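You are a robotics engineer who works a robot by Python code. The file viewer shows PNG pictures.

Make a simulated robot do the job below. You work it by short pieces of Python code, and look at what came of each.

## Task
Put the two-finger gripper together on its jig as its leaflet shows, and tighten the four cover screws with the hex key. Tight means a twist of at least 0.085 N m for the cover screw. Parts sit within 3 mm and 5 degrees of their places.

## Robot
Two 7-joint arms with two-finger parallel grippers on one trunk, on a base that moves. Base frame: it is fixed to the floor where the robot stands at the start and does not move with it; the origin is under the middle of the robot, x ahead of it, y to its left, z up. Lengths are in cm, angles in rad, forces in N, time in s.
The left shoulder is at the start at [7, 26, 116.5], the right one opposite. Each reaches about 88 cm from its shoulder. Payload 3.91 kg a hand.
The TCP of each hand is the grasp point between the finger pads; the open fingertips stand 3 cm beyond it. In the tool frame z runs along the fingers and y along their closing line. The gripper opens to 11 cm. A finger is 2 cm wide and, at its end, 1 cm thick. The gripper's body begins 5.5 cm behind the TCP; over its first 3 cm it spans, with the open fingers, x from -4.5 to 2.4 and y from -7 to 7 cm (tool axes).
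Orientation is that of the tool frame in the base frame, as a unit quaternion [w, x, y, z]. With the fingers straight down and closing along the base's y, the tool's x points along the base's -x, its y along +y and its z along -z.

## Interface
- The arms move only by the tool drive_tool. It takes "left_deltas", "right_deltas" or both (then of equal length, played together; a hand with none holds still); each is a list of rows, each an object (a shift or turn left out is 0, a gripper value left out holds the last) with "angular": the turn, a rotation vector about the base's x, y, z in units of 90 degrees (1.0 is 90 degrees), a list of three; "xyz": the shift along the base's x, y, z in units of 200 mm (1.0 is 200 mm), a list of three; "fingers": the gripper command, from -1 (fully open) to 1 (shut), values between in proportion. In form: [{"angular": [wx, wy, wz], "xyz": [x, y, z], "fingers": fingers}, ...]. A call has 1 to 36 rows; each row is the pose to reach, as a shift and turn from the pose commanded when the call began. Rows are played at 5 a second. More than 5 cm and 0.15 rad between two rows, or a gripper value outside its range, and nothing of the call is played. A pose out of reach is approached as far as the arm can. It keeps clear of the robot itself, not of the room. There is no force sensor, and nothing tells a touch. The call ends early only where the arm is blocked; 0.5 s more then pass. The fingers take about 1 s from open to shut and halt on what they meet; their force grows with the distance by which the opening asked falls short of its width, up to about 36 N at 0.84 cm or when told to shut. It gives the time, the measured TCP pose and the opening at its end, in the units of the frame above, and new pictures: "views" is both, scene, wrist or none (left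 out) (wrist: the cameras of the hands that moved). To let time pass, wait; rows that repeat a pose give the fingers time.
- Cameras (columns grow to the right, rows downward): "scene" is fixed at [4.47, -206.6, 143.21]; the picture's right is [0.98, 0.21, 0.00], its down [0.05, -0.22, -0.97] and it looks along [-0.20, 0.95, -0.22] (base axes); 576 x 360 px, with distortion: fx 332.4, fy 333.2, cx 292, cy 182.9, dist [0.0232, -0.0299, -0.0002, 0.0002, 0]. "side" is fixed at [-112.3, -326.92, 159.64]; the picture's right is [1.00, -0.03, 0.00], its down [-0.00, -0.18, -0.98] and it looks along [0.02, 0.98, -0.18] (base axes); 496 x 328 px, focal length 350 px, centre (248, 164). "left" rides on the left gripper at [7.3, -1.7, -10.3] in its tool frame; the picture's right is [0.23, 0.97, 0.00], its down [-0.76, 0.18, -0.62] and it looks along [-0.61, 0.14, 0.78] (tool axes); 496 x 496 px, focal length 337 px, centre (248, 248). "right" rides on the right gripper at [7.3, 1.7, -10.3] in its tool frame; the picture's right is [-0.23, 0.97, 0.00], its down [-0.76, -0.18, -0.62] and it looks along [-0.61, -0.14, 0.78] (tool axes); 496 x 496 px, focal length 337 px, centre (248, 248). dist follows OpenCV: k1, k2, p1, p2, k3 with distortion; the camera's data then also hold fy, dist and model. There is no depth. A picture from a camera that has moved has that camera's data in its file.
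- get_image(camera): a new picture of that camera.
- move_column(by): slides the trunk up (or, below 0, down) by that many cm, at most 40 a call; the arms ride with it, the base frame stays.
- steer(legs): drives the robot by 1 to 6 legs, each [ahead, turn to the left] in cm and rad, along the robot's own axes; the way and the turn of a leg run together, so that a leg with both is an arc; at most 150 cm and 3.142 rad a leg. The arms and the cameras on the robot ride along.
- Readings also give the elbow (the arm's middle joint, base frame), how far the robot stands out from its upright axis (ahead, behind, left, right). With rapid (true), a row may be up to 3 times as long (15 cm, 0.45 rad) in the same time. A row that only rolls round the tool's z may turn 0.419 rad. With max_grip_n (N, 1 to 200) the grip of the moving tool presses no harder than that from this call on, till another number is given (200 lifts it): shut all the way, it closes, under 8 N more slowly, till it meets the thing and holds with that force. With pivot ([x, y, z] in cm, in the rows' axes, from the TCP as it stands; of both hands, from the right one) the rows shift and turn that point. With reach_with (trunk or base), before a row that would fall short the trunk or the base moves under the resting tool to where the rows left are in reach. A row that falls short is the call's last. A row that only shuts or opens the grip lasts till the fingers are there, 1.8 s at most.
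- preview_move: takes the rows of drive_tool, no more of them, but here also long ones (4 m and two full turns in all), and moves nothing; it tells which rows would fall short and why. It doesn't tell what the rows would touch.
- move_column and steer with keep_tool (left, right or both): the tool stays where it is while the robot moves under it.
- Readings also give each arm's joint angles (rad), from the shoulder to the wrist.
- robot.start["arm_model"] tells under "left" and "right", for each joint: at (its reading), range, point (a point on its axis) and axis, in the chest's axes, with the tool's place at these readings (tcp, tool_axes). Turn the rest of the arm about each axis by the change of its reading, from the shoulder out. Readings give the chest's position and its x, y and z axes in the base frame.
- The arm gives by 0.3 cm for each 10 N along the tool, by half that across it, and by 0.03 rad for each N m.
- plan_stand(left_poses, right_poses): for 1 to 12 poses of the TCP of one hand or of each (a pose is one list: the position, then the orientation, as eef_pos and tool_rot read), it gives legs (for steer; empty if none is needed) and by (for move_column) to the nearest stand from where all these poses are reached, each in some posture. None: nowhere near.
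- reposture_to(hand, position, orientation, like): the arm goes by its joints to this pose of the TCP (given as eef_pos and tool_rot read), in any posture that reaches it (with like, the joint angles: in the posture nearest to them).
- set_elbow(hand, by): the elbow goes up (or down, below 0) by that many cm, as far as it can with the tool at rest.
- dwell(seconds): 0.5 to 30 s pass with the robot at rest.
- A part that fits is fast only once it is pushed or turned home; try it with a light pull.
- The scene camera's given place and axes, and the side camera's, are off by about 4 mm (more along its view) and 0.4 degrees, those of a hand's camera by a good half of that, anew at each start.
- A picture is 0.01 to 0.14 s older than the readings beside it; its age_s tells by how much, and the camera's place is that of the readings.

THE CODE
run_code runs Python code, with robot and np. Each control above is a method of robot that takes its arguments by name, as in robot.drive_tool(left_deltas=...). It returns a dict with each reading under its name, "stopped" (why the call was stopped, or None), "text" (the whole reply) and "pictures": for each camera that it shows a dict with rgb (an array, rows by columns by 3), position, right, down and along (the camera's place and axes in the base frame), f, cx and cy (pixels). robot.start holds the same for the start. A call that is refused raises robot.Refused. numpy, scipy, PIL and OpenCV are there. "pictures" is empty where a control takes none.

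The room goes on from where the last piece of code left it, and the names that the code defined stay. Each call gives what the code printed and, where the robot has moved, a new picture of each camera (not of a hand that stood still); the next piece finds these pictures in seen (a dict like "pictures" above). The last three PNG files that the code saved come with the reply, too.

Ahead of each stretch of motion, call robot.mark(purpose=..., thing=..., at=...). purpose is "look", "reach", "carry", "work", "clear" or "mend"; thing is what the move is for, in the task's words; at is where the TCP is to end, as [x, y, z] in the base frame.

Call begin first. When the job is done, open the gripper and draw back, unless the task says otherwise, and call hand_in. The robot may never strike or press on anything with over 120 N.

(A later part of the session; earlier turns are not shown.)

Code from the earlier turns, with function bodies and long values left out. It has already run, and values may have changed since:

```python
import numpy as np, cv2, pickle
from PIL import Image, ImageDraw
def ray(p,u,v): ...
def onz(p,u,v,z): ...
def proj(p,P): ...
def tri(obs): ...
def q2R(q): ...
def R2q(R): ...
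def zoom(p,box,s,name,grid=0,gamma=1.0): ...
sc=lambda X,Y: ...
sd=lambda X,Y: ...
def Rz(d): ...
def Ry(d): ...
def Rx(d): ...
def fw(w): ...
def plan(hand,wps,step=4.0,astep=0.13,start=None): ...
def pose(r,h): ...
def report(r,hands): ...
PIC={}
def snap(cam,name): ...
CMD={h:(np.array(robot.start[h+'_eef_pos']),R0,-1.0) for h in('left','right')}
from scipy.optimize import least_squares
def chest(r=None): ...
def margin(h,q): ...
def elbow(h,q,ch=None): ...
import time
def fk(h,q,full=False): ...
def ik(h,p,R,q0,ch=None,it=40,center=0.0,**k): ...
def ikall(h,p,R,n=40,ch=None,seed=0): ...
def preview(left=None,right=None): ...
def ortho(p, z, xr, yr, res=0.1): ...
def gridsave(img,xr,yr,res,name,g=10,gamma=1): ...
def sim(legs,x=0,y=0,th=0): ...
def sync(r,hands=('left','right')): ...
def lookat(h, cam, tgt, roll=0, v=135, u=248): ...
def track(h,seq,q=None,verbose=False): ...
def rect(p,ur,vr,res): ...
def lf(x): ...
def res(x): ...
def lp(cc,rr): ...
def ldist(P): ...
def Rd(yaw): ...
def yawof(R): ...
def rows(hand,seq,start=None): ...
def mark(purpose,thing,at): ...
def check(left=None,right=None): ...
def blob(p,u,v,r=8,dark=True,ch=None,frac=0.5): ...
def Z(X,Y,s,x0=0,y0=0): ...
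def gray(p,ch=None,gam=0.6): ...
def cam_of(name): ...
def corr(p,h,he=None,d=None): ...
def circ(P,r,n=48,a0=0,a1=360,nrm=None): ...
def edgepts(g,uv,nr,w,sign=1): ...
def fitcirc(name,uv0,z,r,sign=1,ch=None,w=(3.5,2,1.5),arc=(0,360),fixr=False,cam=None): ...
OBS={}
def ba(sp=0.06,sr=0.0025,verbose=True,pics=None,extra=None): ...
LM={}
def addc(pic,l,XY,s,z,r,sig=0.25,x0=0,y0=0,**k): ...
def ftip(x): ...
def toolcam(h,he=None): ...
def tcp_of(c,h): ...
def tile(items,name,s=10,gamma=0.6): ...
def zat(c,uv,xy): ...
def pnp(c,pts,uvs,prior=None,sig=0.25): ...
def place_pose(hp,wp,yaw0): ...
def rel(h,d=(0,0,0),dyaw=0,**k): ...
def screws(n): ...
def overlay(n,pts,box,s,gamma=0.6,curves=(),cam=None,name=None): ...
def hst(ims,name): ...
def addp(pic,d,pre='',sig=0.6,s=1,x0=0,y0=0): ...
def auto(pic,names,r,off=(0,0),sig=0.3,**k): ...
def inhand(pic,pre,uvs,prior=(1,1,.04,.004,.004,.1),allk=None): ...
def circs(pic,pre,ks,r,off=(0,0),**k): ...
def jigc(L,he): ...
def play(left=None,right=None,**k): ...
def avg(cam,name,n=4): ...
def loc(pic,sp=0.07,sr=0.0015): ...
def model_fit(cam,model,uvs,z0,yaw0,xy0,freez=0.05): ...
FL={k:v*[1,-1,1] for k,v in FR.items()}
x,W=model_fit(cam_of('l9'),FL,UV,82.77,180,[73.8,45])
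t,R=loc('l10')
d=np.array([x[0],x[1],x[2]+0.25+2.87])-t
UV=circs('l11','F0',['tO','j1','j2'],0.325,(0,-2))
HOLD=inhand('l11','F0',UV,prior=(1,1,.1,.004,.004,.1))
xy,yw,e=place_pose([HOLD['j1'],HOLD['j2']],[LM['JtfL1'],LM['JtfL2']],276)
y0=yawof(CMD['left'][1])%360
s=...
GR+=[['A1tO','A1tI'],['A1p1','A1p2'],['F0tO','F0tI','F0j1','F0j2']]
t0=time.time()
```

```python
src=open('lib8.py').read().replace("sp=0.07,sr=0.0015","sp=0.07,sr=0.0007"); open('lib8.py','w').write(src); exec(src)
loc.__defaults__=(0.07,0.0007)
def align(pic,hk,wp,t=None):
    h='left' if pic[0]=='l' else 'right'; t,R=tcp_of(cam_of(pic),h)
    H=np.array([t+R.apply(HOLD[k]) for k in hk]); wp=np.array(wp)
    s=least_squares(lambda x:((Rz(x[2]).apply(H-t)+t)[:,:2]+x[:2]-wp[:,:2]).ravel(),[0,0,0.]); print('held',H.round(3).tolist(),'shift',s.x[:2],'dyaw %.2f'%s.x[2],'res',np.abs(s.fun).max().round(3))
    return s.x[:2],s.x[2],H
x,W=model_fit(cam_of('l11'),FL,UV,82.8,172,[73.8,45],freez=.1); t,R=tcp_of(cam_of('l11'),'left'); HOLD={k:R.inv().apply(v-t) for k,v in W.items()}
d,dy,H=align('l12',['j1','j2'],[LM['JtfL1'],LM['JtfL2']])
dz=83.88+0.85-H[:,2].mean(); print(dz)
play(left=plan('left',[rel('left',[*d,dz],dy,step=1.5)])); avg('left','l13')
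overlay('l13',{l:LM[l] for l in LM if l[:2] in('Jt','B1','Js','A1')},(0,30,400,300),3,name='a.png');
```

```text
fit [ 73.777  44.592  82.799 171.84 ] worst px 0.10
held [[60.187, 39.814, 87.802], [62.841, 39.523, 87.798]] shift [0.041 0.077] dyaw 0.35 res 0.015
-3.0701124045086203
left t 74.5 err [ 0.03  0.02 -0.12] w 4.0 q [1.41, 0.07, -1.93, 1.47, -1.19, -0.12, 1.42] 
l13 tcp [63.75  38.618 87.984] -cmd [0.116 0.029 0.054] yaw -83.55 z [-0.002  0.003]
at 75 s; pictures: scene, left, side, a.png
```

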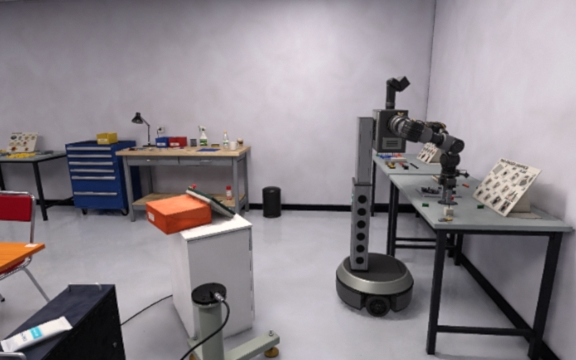

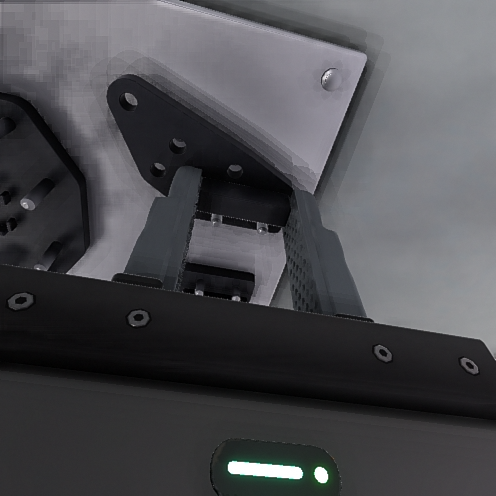

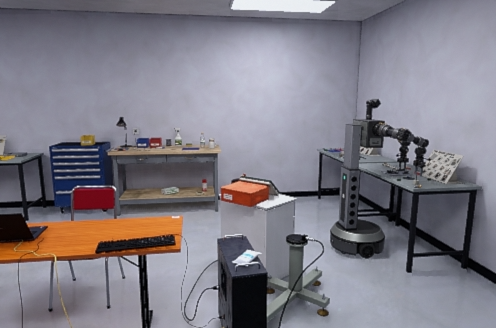

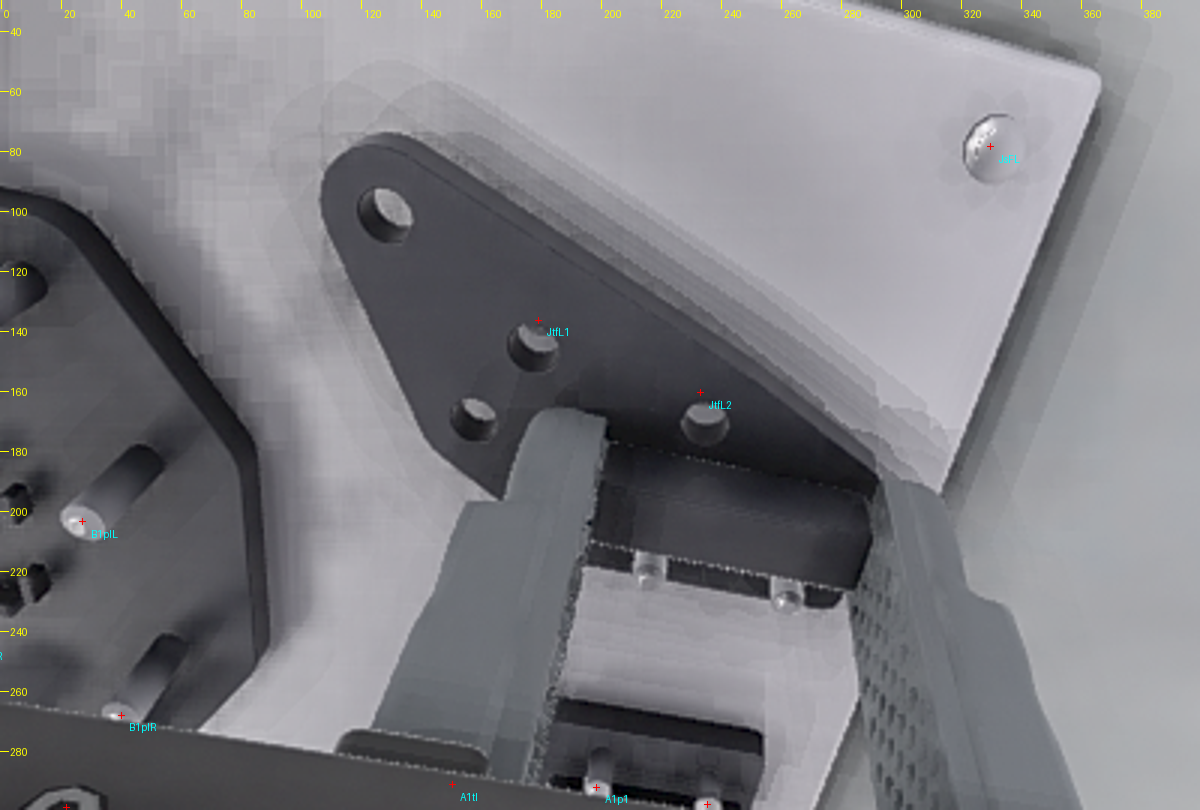

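```python
addp('l13',{'JsFL':(995,149),'B1pIL':(82,522),'A1p1':(598,788)},'',0.5,3,0,30); loc('l13')
d,dy,H=align('l13',['j1','j2'],[LM['JtfL1'],LM['JtfL2']])
dz=83.88-H[:,2].mean()-0.2; print(dz)
play(left=plan('left',[rel('left',[*d,dz],step=0.35,hold=1)])); avg('left','l14')
overlay('l14',{l:LM[l] for l in LM if l[:2] in('B1','Js','A1')},(0,60,400,260),3,name='a.png');
```

```text
loc l13 [-0.04  -0.015 -0.055] [-0.    0.    0.02] res {'JsFL': 0.74, 'B1pIL': 0.44, 'A1p1': 0.22} tcp [63.71  38.603 87.929] -cmd [ 0.076  0.014 -0.001]
held [[60.298, 39.889, 84.8], [62.954, 39.611, 84.801]] shift [-0.077 -0.014] dyaw 0.07 res 0.015
-1.1206637120364291
left t 75.6 err [ 0.15 -0.06  0.15] w 4.0 q [1.4, 0.06, -1.94, 1.45, -1.17, -0.13, 1.4] 
l14 tcp [63.556 38.639 86.996] -cmd [-0.001  0.064  0.186] yaw -83.41 z [-0.     0.003]
at 76 s; pictures: scene, left, side, a.png
```

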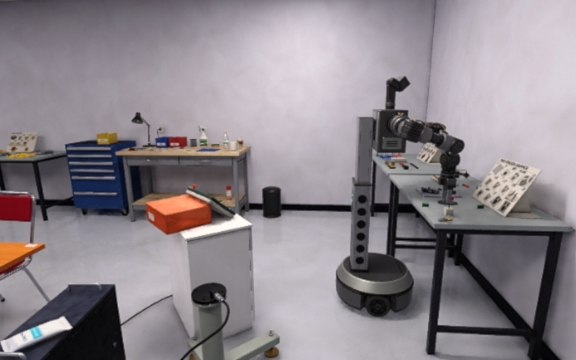

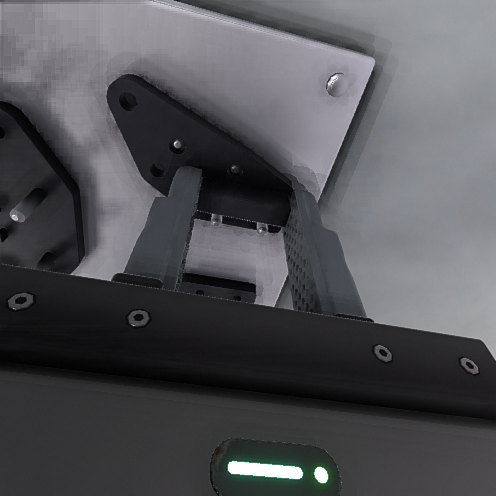

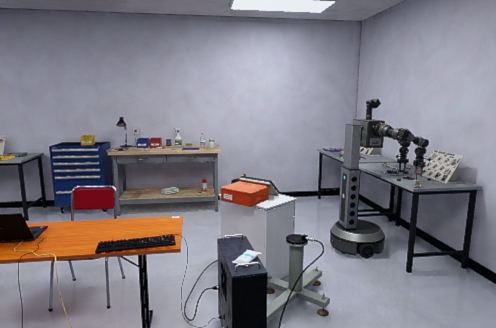

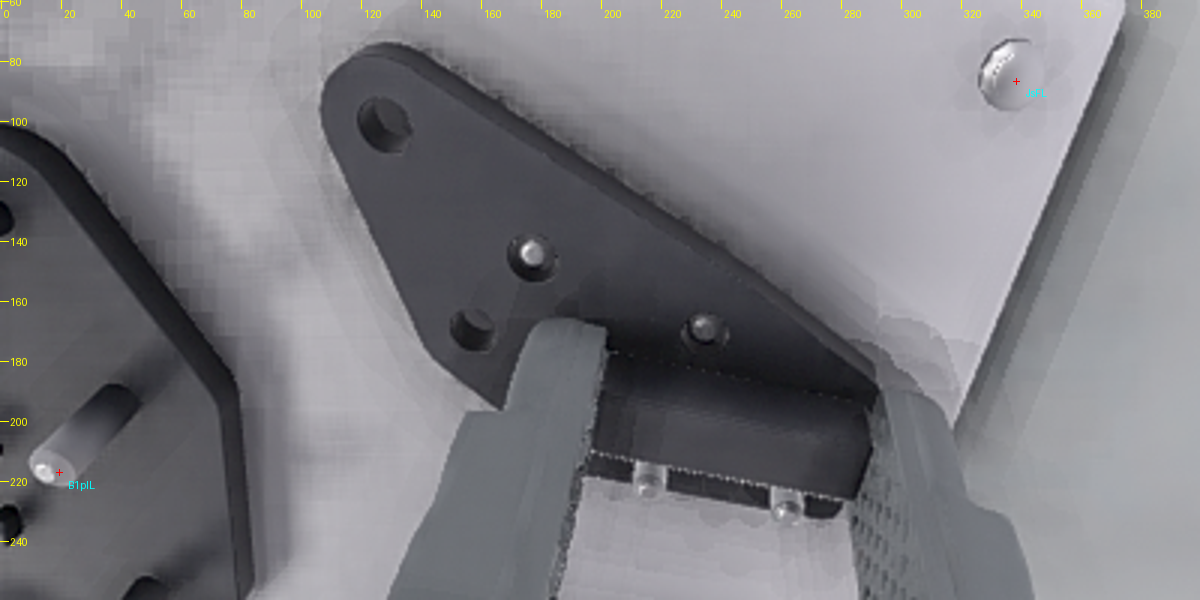

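```python
mark('clear','left finger',[63,40,95])
play(left=plan('left',[dict(w=5.6),rel('left',[0,0,3],step=1.5),dict(p=[63,40,95])])); avg('left','l15')
s=plan('left',[dict(p=[76,58,101],R=Rd(325),w=6)]); print(track('left',s))
mark('reach','gear link',[85,60,86])
play(left=s); avg('left','l16')
overlay('l15',{l:LM[l] for l in LM if l[:2] in('Jt','B1','Js','A1')},(0,20,400,280),3,name='a.png');
xr=(65,105);yr=(30,80)
gridsave(ortho(cam_of('l16'),83,xr,yr,.05),xr,yr,.05,'b.png',5,0.8)
```

```text
left t 77.4 err [ 0.09 -0.1   0.02] w 5.59 q [1.58, 0.12, -1.93, 1.66, -1.22, -0.02, 1.55] 
l15 tcp [63.184 40.047 94.932] -cmd [ 0.184  0.047 -0.068] yaw -83.46 z [0.001 0.002]
(array([ 1.746,  0.296, -2.137,  1.202, -1.141,  0.337,  1.789]), np.float64(0.3028135497389566), np.float64(0.001339873106902379))
left t 79.4 err [-0.03  0.08 -0.24] w 6.01 q [1.69, 0.32, -2.0, 1.16, -1.25, 0.26, 1.72] 
l16 tcp [ 76.083  58.111 100.858] -cmd [ 0.083  0.111 -0.142] yaw -35.01 z [-0.002  0.003]
at 79 s; pictures: scene, left, side, a.png, b.png
```

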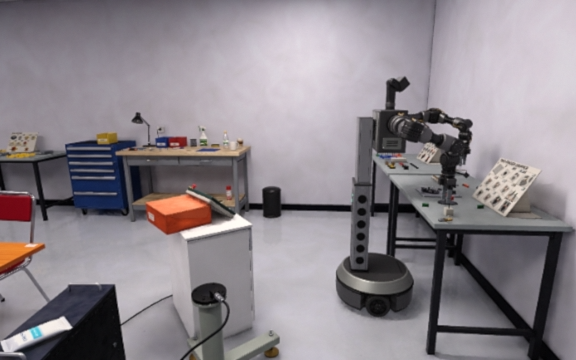

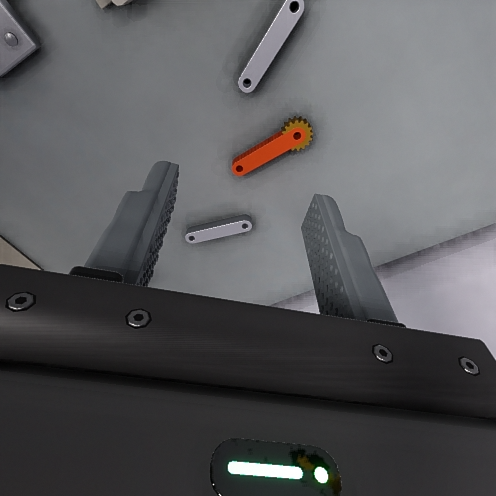

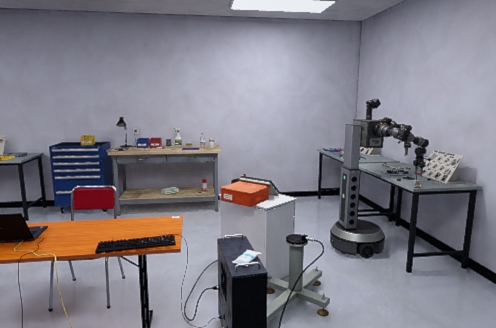

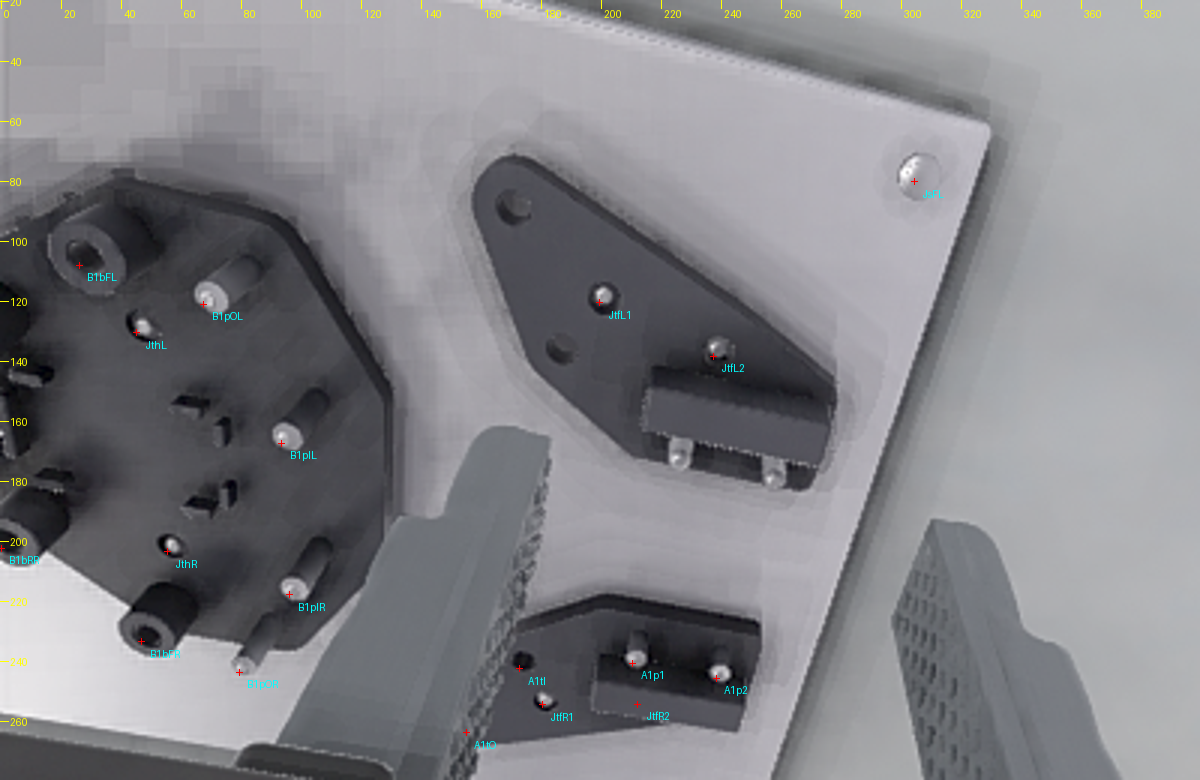

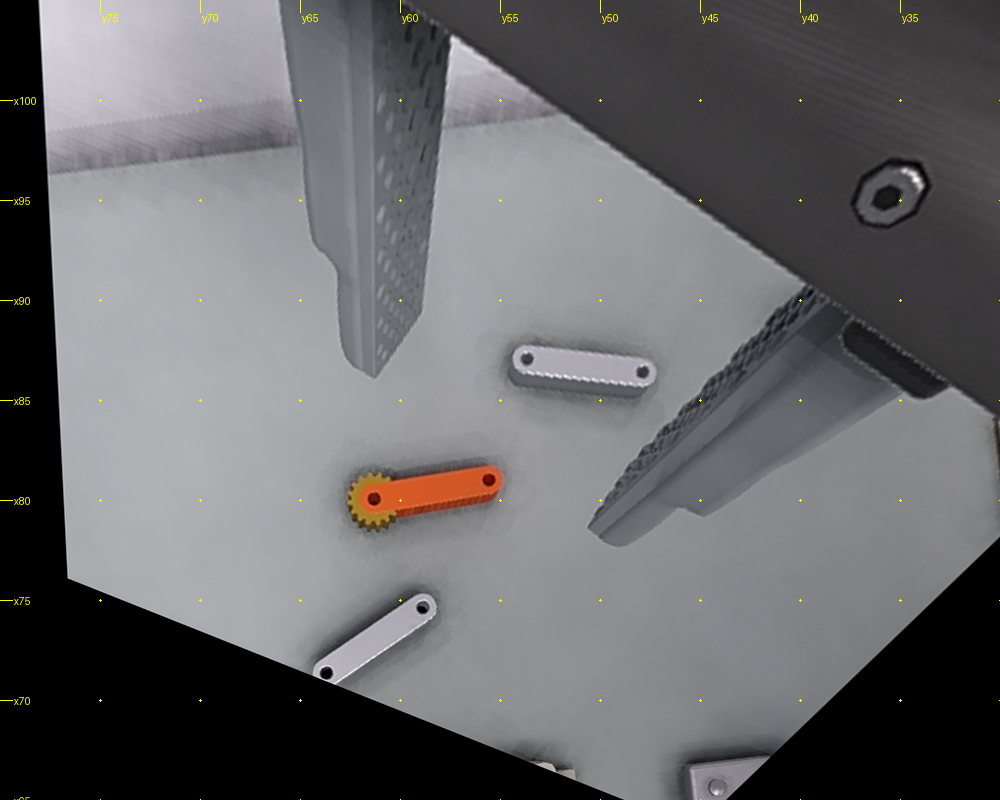

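```python
addp('l15',{'JsFL':(919,177),'B1pOL':(211,297),'B1pIL':(287,436),'B1pIR':(293,588),'B1pOR':(243,665),'JthL':(143,326),'JthR':(171,545),'JtfL1':(603,296),'JtfL2':(718,348),'JtfR1':(544,700),'A1p1':(636,658),'A1p2':(720,673),'B1bFR':(148,636),'B1bFL':(85,256),'F1p1':(680,458),'F1p2':(773,477)},'',0.45,3,0,20)
loc('l15')
for l,XY in dict(tO=(513,206),tI=(559,349)).items(): addc('l15','F1'+l,XY,3,83.88,0.325,x0=0,y0=20,sig=.3); LM['F1'+l]=onz(cam_of('l15'),*OBS['l15','F1'+l][:2],83.88)
for l in('p1','p2'): LM['F1'+l]=onz(cam_of('l15'),*OBS['l15','F1'+l][:2],84.81)
def frame(pre):
    P=np.array([LM[pre+k] for k in('bFL','bFR','bRL','bRR')]); o=(P[0]+P[1])/2; v=(P[0]-P[1])+(P[2]-P[3])*.5; a=np.degrees(np.arctan2(v[1],v[0]))-90
    return o-[0,0,1.39],a
def lortho(n,o,a,z,ur,vr,res,gamma=0.5,g=1,curves=()):
    c=cam_of(n); us=np.arange(ur[1],ur[0],-res); vs=np.arange(vr[1],vr[0],-res); V,U=np.meshgrid(vs,us)
    P=Rz(a).apply(np.stack([U,V,np.full_like(U,z)],-1).reshape(-1,3)).reshape(*U.shape,3)+o
    uv=proj(c,P).astype(np.float32); img=cv2.remap(PIC[n]['rgb'],uv[...,0],uv[...,1],cv2.INTER_CUBIC)
    im=Image.fromarray((255*(img/255.)**gamma).astype(np.uint8)); d=ImageDraw.Draw(im)
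    for u in np.arange(np.ceil(ur[0]/g)*g,ur[1],g):
        Y=(ur[1]-u)/res; d.text((2,Y-5),'%g'%round(u,2),fill=(255,255,0))
        for v in np.arange(np.ceil(vr[0]/g)*g,vr[1],g):
            X=(vr[1]-v)/res; d.point([(X,Y),(X+1,Y),(X-1,Y),(X,Y+1),(X,Y-1)],fill=(255,255,0))
    for v in np.arange(np.ceil(vr[0]/g)*g,vr[1],g): d.text(((vr[1]-v)/res-4,2),'%g'%round(v,2),fill=(255,255,0))
    for C in curves: d.line([((vr[1]-p[1])/res,(ur[1]-p[0])/res) for p in C],fill=(0,255,0))
    return np.array(im)
o0,a0=frame('B0'); o1,a1=frame('B1'); print(o0,a0,o1,a1)
for l in sorted(LM):
    if l[:2] in('B1','A1','F1') or l[:2]=='Jt': print(l,Rz(-a1).apply(LM[l]-o1))
hst([lortho(n,o,a,0.45,(-3.5,2.5),(-2,2),0.0125) for n,o,a in[('r6',o0,a0),('r7',o0,a0),('r14',o1,a1),('l15',o1,a1),('l8',o1,a1)]],'a.png')
c=cam_of('r15')
for z in (83.5,84):
    G=np.array([onz(c,*Z(*XY,3),z) for XY in[(775,290),(797,347),(713,388),(686,334)]]); print(G,np.linalg.norm(G-np.roll(G,1,0),axis=1))
zoom(PIC['r15'],(195,30,295,170),7,'b.png',10,0.7)
```

```text
loc l15 [-0.065 -0.118  0.114] [-0.    0.02  0.02] res {'JsFL': 0.61, 'B1pOL': 0.45, 'B1pIL': 0.14, 'B1pIR': 0.37, 'B1pOR': 0.35, 'JthL': 0.32, 'JthR': 0.22, 'JtfL1': 0.51, 'JtfL2': 0.58, 'JtfR1': 0.56, 'A1p1': 0.21, 'A1p2': 0.29, 'B1bFR': 0.68, 'B1bFL': 0.59} tcp [63.119 39.929 95.046] -cmd [ 0.119 -0.071  0.046]
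l15 F1tO [170.291  88.642] r 0.336 e 0.13 n 39
l15 F1tI [186.81  135.801] r 0.344 e 0.11 n 41
[67.173 -9.461 82.916] -169.1887885938018 [51.185 33.143 83.857] 6.56014680421724
A1p1 [11.953 -2.858  0.951]
A1p2 [14.146 -2.844  0.95 ]
A1tI [ 9.056 -4.43   0.022]
A1tO [ 7.793 -7.086  0.022]
B1bFL [-0.003  4.589  1.389]
B1bFR [ 0.003 -4.589  1.391]
B1bRL [-2.782  2.45   1.391]
B1bRR [-2.796 -2.5    1.39 ]
B1pIL [3.796 1.949 1.912]
B1pIR [ 3.8   -1.943  1.909]
B1pOL [2.48  4.586 1.907]
B1pOR [ 2.496 -4.582  1.913]
F1p1 [11.98   2.879  0.953]
F1p2 [14.123  2.901  0.953]
F1tI [9.017 4.381 0.023]
F1tO [7.706 7.011 0.023]
JtfL1 [ 9.759  5.648 -0.12 ]
JtfL2 [12.337  5.078 -0.121]
JtfR1 [ 9.765 -5.68  -0.116]
JtfR2 [12.365 -5.071 -0.117]
JthL [ 0.154  2.753 -0.106]
JthR [ 0.161 -2.835 -0.118]
[[ 49.02  -26.506  83.5  ]
 [ 47.813 -26.888  83.5  ]
 [ 47.107 -24.966  83.5  ]
 [ 48.317 -24.523  83.5  ]] [2.104 1.266 2.048 1.288]
[[ 49.146 -26.508  84.   ]
 [ 47.965 -26.882  84.   ]
 [ 47.275 -25.002  84.   ]
 [ 48.458 -24.569  84.   ]] [2.057 1.238 2.002 1.26 ]
at 79 s; pictures: a.png, b.png
```

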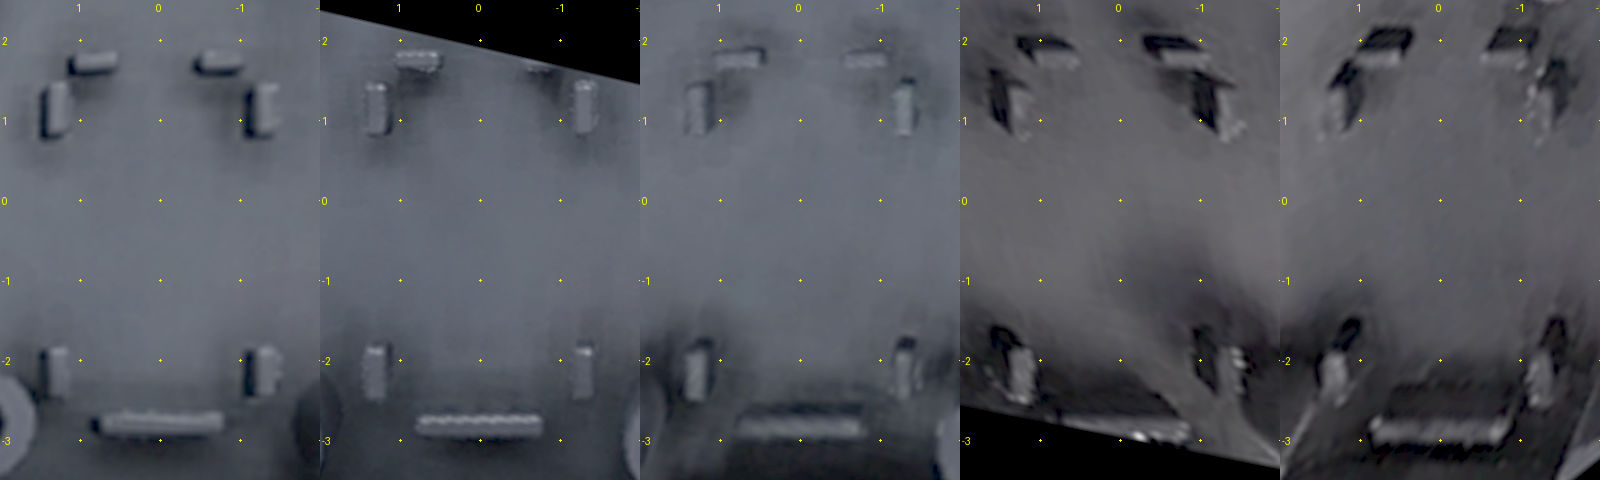

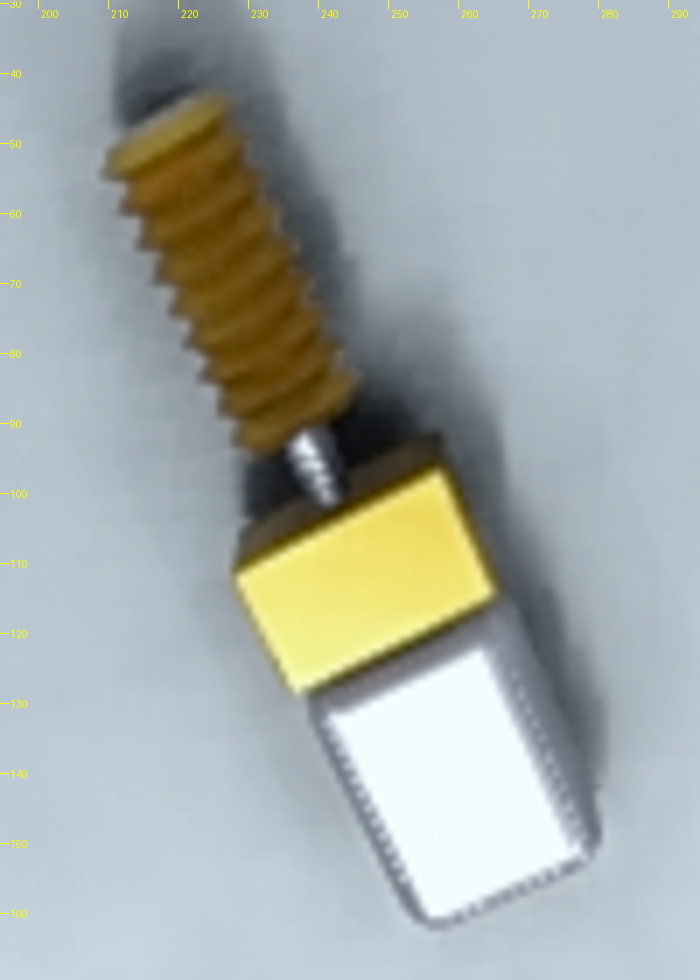

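```python
print(onz(c,218,48,82.9),onz(c,238.5,95,83.0),onz(c,267,157.5,83.4))
mark('reach','motor',[46.7,-26.2,85.3])
s=plan('right',[dict(p=[46.7,-26.1,88.6],R=Rd(-160.7),w=4.2,step=3)]); print(track('right',s))
play(right=s); avg('right','r16')
zoom(PIC['r16'],(150,40,350,260),5,'a.png',10,0.7)
```

```text
[ 51.81  -24.343  82.9  ] [ 49.096 -25.263  83.   ] [ 44.873 -26.813  83.4  ]
(array([ 1.248,  1.62 , -1.909,  1.943, -0.94 , -0.211, -1.553]), np.float64(0.3083742600233137), np.float64(0.0011110722682352435))
right t 80.5 err [-0.02 -0.39 -0.01] w 4.17 q [1.33, 1.63, -1.98, 1.93, -0.94, -0.21, -1.57] 
r16 tcp [ 46.796 -26.456  88.608] -cmd [ 0.096 -0.356  0.008] yaw -160.52 z [0.001 0.002]
at 81 s; pictures: scene, right, side, a.png
```

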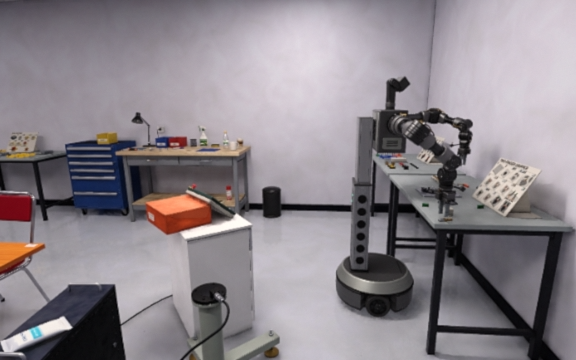

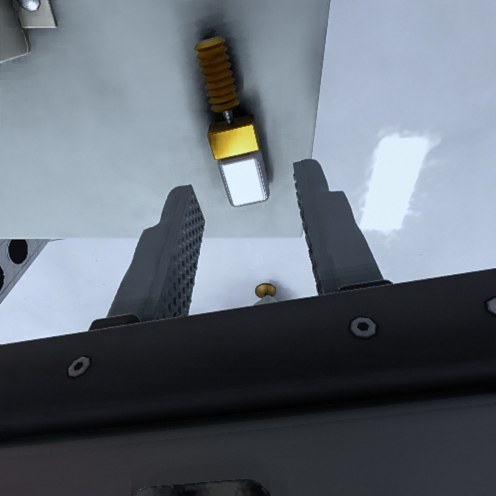

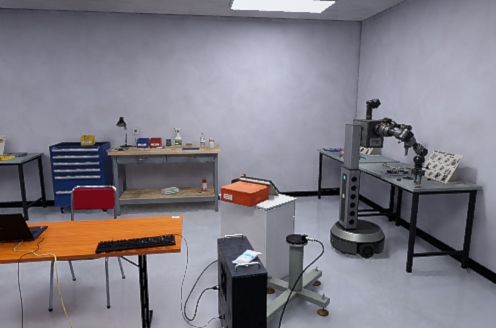

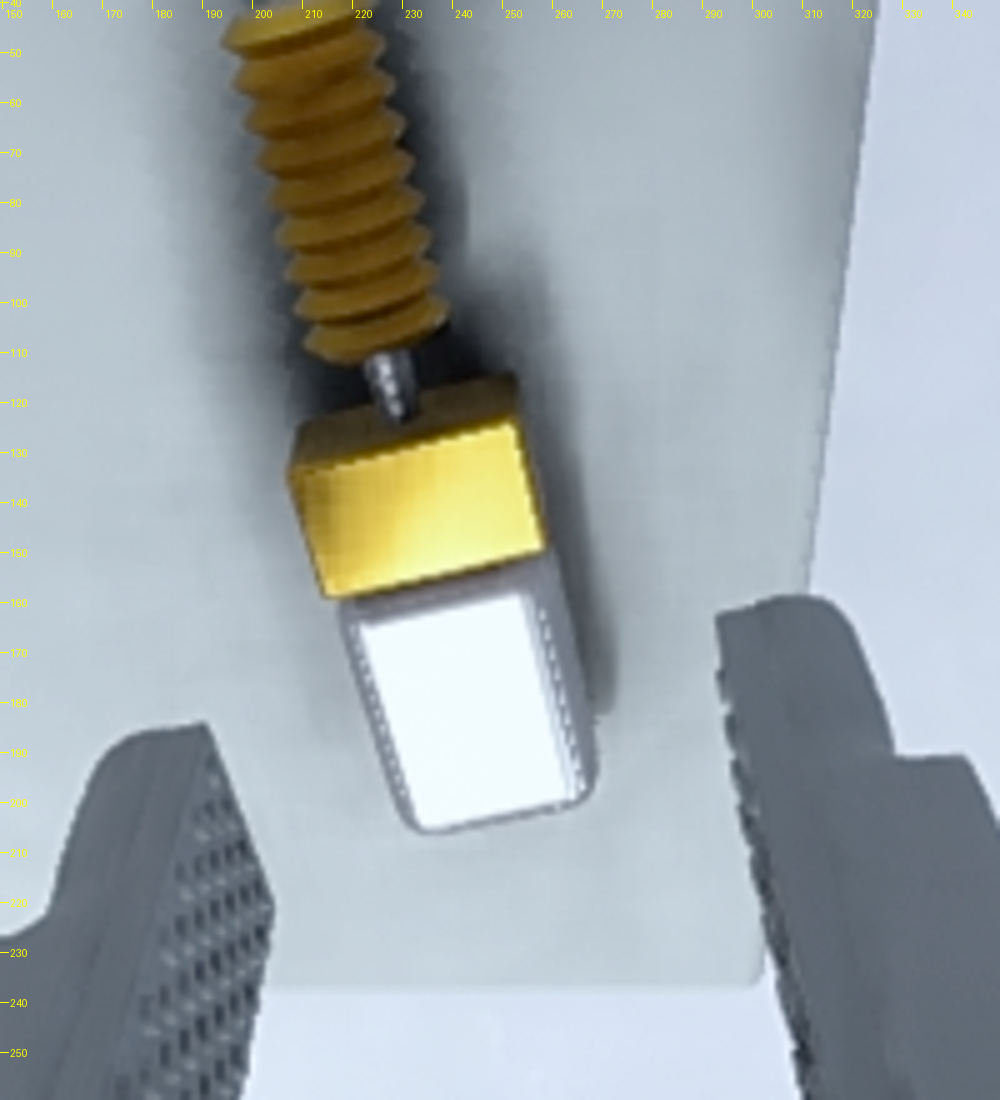

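```python
addp('r16',dict(gFR=(516,421),gBR=(547,547),gBL=(328,600),gFL=(289,473),bFR=(512,375),bFL=(299,424),rear=(500,822)),'M0',0.35,5,150,40)
addp('r15',dict(gFR=(444,466),gBR=(497,596),gBL=(297,695),gFL=(234,575),bFR=(441,433),bFL=(244,523),rear=(512,900)),'M0',0.35,7,195,30)
for k in('gFR','gBR','gBL','gFL','bFR','bFL','rear'):
    P,e=tri([(cam_of(n),*OBS[n,'M0'+k][:2]) for n in('r15','r16')]); print(k,P,np.round(e,2))
c=cam_of('r16')
for z in (83.3,83.5,83.7):
    G=np.array([onz(c,*OBS['r16','M0'+k][:2],z) for k in('gFR','gBR','gBL','gFL')]); print(z,np.linalg.norm(G-np.roll(G,1,0),axis=1),'bottom',zat(c,OBS['r16','M0bFR'][:2],G[0]),zat(c,OBS['r16','M0bFL'][:2],G[3]),'rear',np.linalg.norm(onz(c,*OBS['r16','M0rear'][:2],z-.1)[:2]-(G[0]+G[3])[:2]/2))
sp_=robot.get_image(camera='scene')['pictures']['scene']; zoom(sp_,(420,160,480,230),10,'a.png')
```

```text
gFR [ 48.952 -26.506  83.184] [0. 0.]
gBR [ 47.682 -26.94   82.886] [0.03 0.03]
gBL [ 46.904 -24.898  82.862] [0. 0.]
gFL [ 48.015 -24.426  82.582] [0.02 0.02]
bFR [ 48.804 -26.497  81.378] [0. 0.]
bFL [ 48.4   -24.52   82.301] [0.03 0.03]
rear [ 44.591 -26.871  82.868] [0.01 0.01]
83.3 [2.12  1.205 2.152 1.256] bottom 81.9784274848777 81.99574596410804 rear 4.076820404212771
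83.5 [2.092 1.189 2.124 1.24 ] bottom 82.1957386614156 82.21283028722101 rear 4.024186992106141
83.7 [2.064 1.173 2.095 1.223] bottom 82.4130498379535 82.429914610334 rear 3.9715535875138226
at 81 s; pictures: a.png
```

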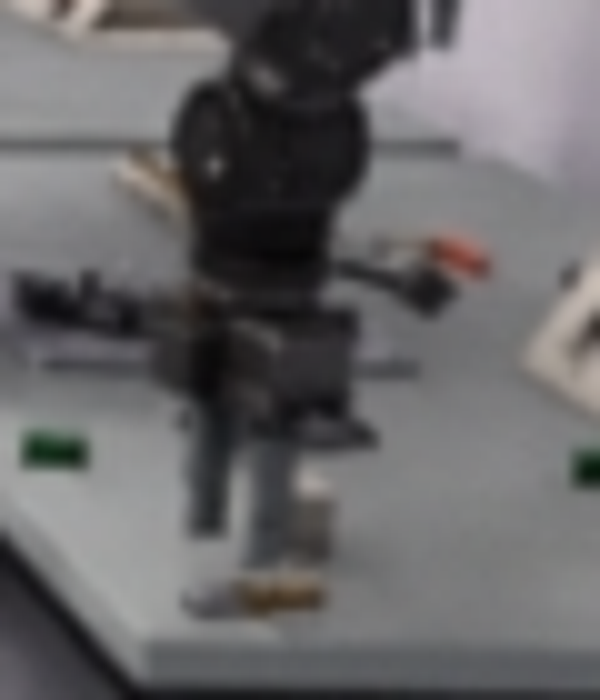

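```python
G=np.array([onz(c,*OBS['r16','M0'+k][:2],83.42) for k in('gFR','gBR','gBL','gFL')]); rear=onz(c,*OBS['r16','M0rear'][:2],83.32)
fc=(G[0]+G[3])/2; v=(G[3]-G[0])+(G[2]-G[1]); a=np.degrees(np.arctan2(v[1],v[0]))-90; a2=np.degrees(np.arctan2(*(fc-rear)[1::-1])); wt=onz(c,209,43,82.9); a3=np.degrees(np.arctan2(*(wt-rear)[1::-1])); print(fc,a,a2,a3,wt)
am=(a+a2+a3)/3
t,R=tcp_of(c,'right'); g=fc-2.25*Rz(am).apply([1,0,0]); g[2]=85.4; d=g-t; dy=am-180-yawof(R); print(d,dy)
play(right=plan('right',[rel('right',d,dy,step=1.5),dict(w=0)])); avg('right','r17')
zoom(PIC['r17'],(150,40,350,260),5,'a.png',10,0.7)
```

```text
[ 48.679 -25.502  83.42 ] 20.11175019701041 19.373050771087946 19.45991960354662 [ 51.827 -24.383  82.9  ]
[-0.236  0.197 -3.208] 0.16335615279328408
right t 82.8 err [ 0.2  -0.21  0.09] w 2.15 q [1.25, 1.57, -2.04, 1.88, -0.81, -0.22, -1.58] 
r17 tcp [ 46.819 -26.104  85.305] -cmd [ 0.355 -0.202 -0.086] yaw -160.34 z [ 0.003 -0.001]
at 83 s; pictures: scene, right, side, a.png
```

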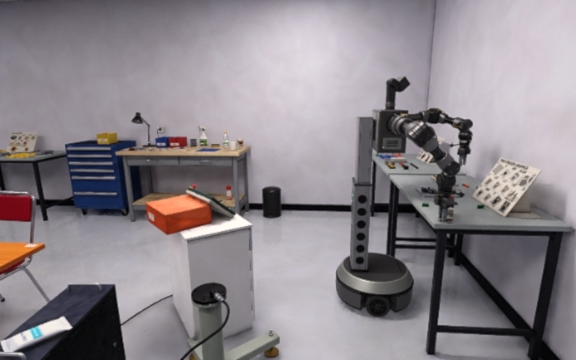

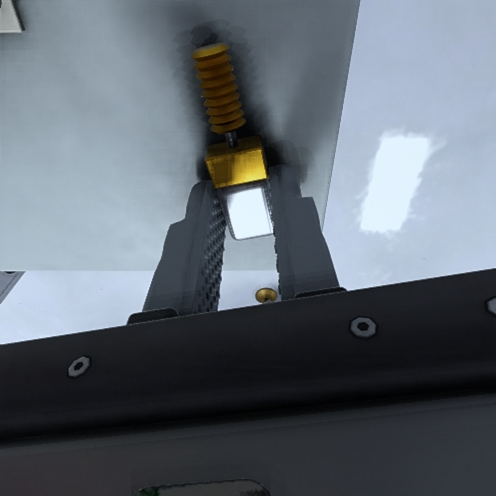

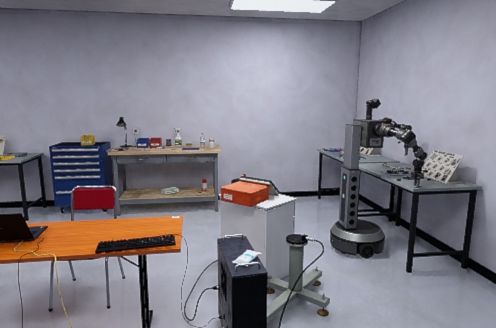

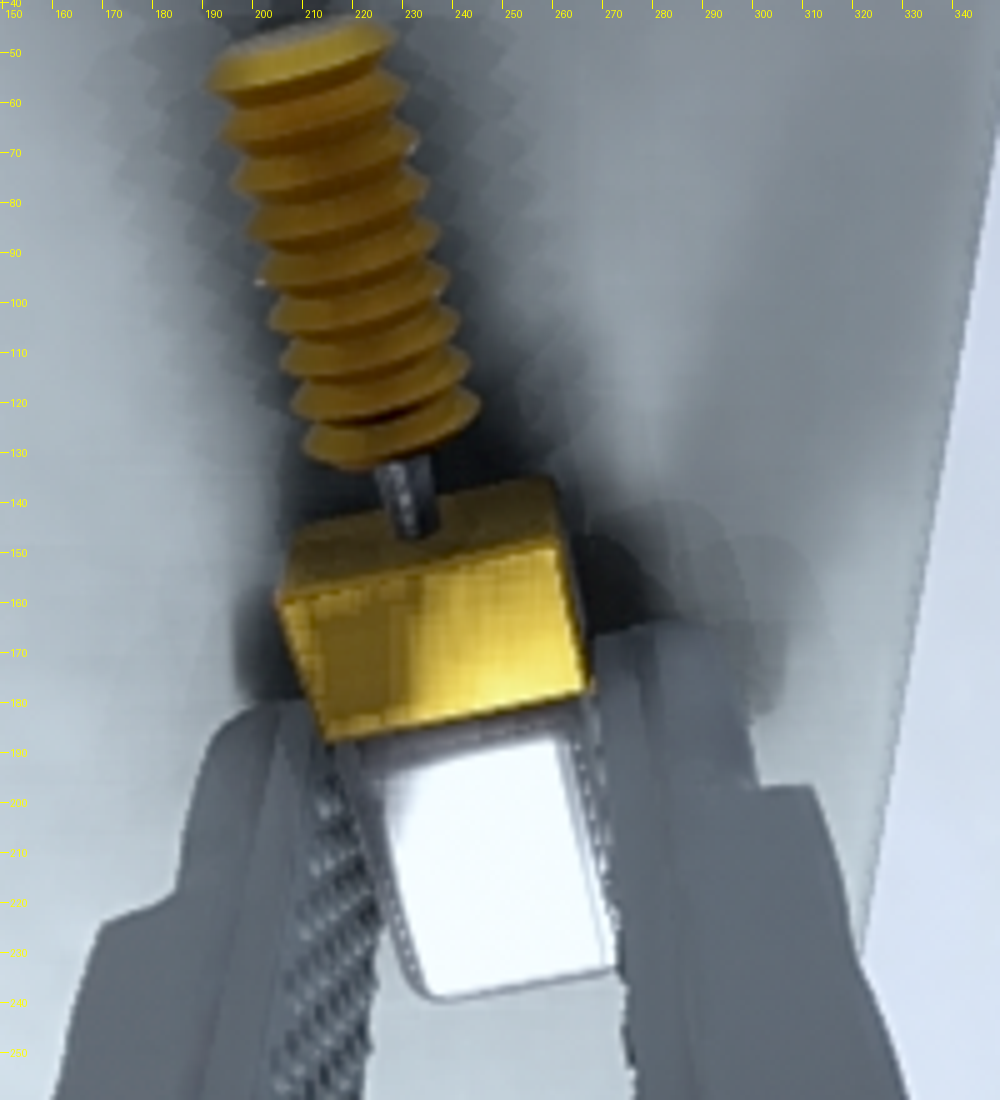

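```python
MM=dict(gFR=[0,-1.065,0],gFL=[0,1.065,0],gBR=[-1.22,-1.065,0],gBL=[-1.22,1.065,0],bFR=[0,-1.065,-1.31],bFL=[0,1.065,-1.31],rear=[-4.05,0,-0.1]); MM={k:np.array(v,float) for k,v in MM.items()}
UV={k:np.array(Z(*XY,5,150,40)) for k,XY in dict(gFR=(553,545),gBR=(592,690),gBL=(327,744),gFL=(275,600),bFR=(548,476),bFL=(296,527),rear=(525,983)).items()}
x,W=model_fit(cam_of('r17'),MM,UV,83.42,19.5,[48.7,-25.5],freez=.1); t,R=tcp_of(cam_of('r17'),'right'); HOLD={k:R.inv().apply(v-t) for k,v in W.items()}; print(HOLD)
def bw(u,v,z=0): return o1+Rz(a1).apply([u,v,z])
MT={k:bw(*(v+[1.50,0,1.31])) for k,v in MM.items()}
hk=['bFR','bFL','rear']
xy,yw,e=place_pose([HOLD[k] for k in hk],[MT[k] for k in hk],-173); print(xy,yw,e)
zt=o1[2]+HOLD['bFR'][2]; print(zt)
s=plan('right',[rel('right',[0,0,3],step=1.5),dict(p=[47.5,-26,96],step=4.5),dict(p=[49,-23,100.5],step=4.5),dict(p=[54,-12,101.5],step=4.5),dict(p=[56.5,3,100],step=4.5),dict(p=[54,20,96],step=4.5,R=Rd(yw)),dict(p=[xy[0]+.3,xy[1]-2,91.5]),dict(p=[*xy,zt+2.2],step=2)])
print(len(s),track('right',s))
if check(right=s):
    mark('carry','motor',[*xy,zt]); play(right=s); avg('right','r18')
    overlay('r18',{l:LM[l] for l in LM if l[:2] in('Jt','B1','Js')},(60,0,440,290),4,name='a.png')
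```

```text
fit [ 48.874 -25.374  83.212  19.336] worst px 1.46
{'gFR': array([2.169, 1.065, 2.102]), 'gFL': array([ 2.181, -1.065,  2.098]), 'gBR': array([0.949, 1.058, 2.099]), 'gBL': array([ 0.961, -1.072,  2.095]), 'bFR': array([2.165, 1.063, 3.412]), 'bFL': array([ 2.178, -1.067,  3.408]), 'rear': array([-1.875, -0.023,  2.188])}
[50.518 33.053] -173.1407421360907 0.002386386740305113
87.26879388160096
23 (array([ 1.517, -0.136, -2.084,  1.875, -1.099, -0.197,  0.39 ]), np.float64(0.020000000000000018), np.float64(0.3245064808102355))
right hand would fall short: row 14, 15, 16, 17, 18, 19, 20, 21, 22, 23 (row 14: joint 1, 2 at its end (1 is at the shoulder); short by 1.5 cm and 0.017 rad; another posture of the arm reaches the last pose; with reach_with the robot looks for a place from which the rows are in reach)
at 83 s; pictures: scene, side
```

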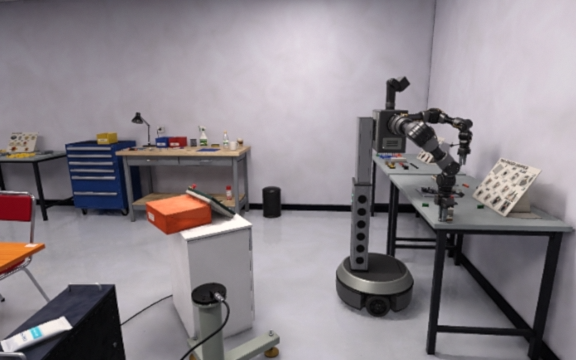

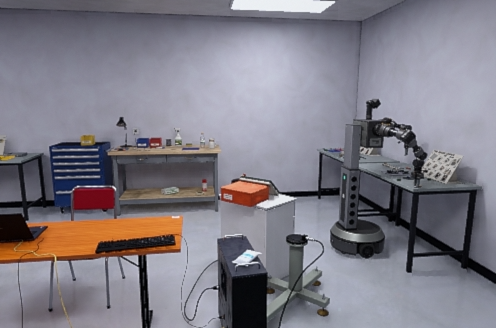

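```python
for k in UV: OBS['r17','M0'+k]=(*UV[k],0.35)
def mm(d): w,l,h,L,zr=d; return {k:np.array(v,float) for k,v in dict(gFR=[0,-w/2,0],gFL=[0,w/2,0],gBR=[-l,-w/2,0],gBL=[-l,w/2,0],bFR=[0,-w/2,-h],bFL=[0,w/2,-h],rear=[-L,0,zr]).items()}
def f(x):
    M=mm(x[:5]); r=[(x[0]-2.14)/.03,(x[4]+.1)/.05]
    for i,n in enumerate(('r15','r16','r17')):
        p=x[5+4*i:9+4*i]; r+=[(p[2]-x[17])/.08]
        for k in M: r+=list((proj(cam_of(n),Rz(p[3]).apply(M[k])+p[:3])-OBS[n,'M0'+k][:2])/.35)
    return np.array(r)
s_=least_squares(f,[2.13,1.22,1.31,4.05,-.1]+[48.7,-25.5,83.4,19.5]*3+[83.4],loss='soft_l1'); print(s_.x,np.abs(s_.fun).max())
MM=mm(s_.x[:5]); p=s_.x[13:17]; W={k:Rz(p[3]).apply(v)+p[:3] for k,v in MM.items()}; HOLD={k:R.inv().apply(v-t) for k,v in W.items()}; print(HOLD)
for k in [k for k in OBS if k[1][:2]=='M0']: MO=globals().setdefault('OLD',{}); MO[k]=OBS.pop(k)
MT={k:bw(*(v+[-0.54+s_.x[3]/2,0,s_.x[2]])) for k,v in MM.items()}
xy,yw,e=place_pose([HOLD[k] for k in hk],[MT[k] for k in hk],-173); zt=o1[2]+HOLD['bFR'][2]; print(xy,yw,zt)
s=plan('right',[rel('right',[0,0,3],step=1.5),dict(p=[49,-27,94],step=4.5),dict(p=[56,-24,100.5],step=4.5),dict(p=[61,-12,101],step=4.5),dict(p=[61,3,99],step=4.5),dict(p=[55,20,95],step=4.5,R=Rd(yw)),dict(p=[xy[0]+.3,xy[1]-2,91.5]),dict(p=[*xy,zt+2.2],step=2)])
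print(len(s),track('right',s))
if check(right=s):
    mark('carry','motor',[*xy,zt]); play(right=s); avg('right','r18')
    overlay('r18',{l:LM[l] for l in LM if l[:2] in('Jt','B1','Js')},(60,0,440,290),4,name='a.png')
```

```text
[  2.161   1.269   1.395   4.134  -0.11   48.515 -25.483  82.997  19.617  48.534 -25.49   83.019  19.613  48.754 -25.377  82.922  19.322  82.982] 4.453306814878358
{'gFR': array([2.053, 1.042, 2.392]), 'gFL': array([ 2.066, -1.119,  2.387]), 'gBR': array([0.785, 1.034, 2.388]), 'gBL': array([ 0.798, -1.126,  2.384]), 'bFR': array([2.049, 1.039, 3.787]), 'bFL': array([ 2.062, -1.121,  3.783]), 'rear': array([-2.075, -0.063,  2.487])}
[50.665 33.031] -173.12750876144918 87.64340377503744
25 (array([ 1.526, -0.133, -2.079,  1.88 , -1.101, -0.19 ,  0.391]), np.float64(0.023153259956836925), np.float64(0.008346662272028408))
every row is in reach
right t 88.4 err [ 0.06 -0.15  0.11] w 2.15 q [1.47, -0.09, -1.98, 1.88, -1.22, -0.22, 0.37] 
r18 tcp [50.831 32.862 89.896] -cmd [ 0.166 -0.169  0.052] yaw -172.92 z [ 0.004 -0.002]
at 88 s; pictures: scene, right, side, a.png
```

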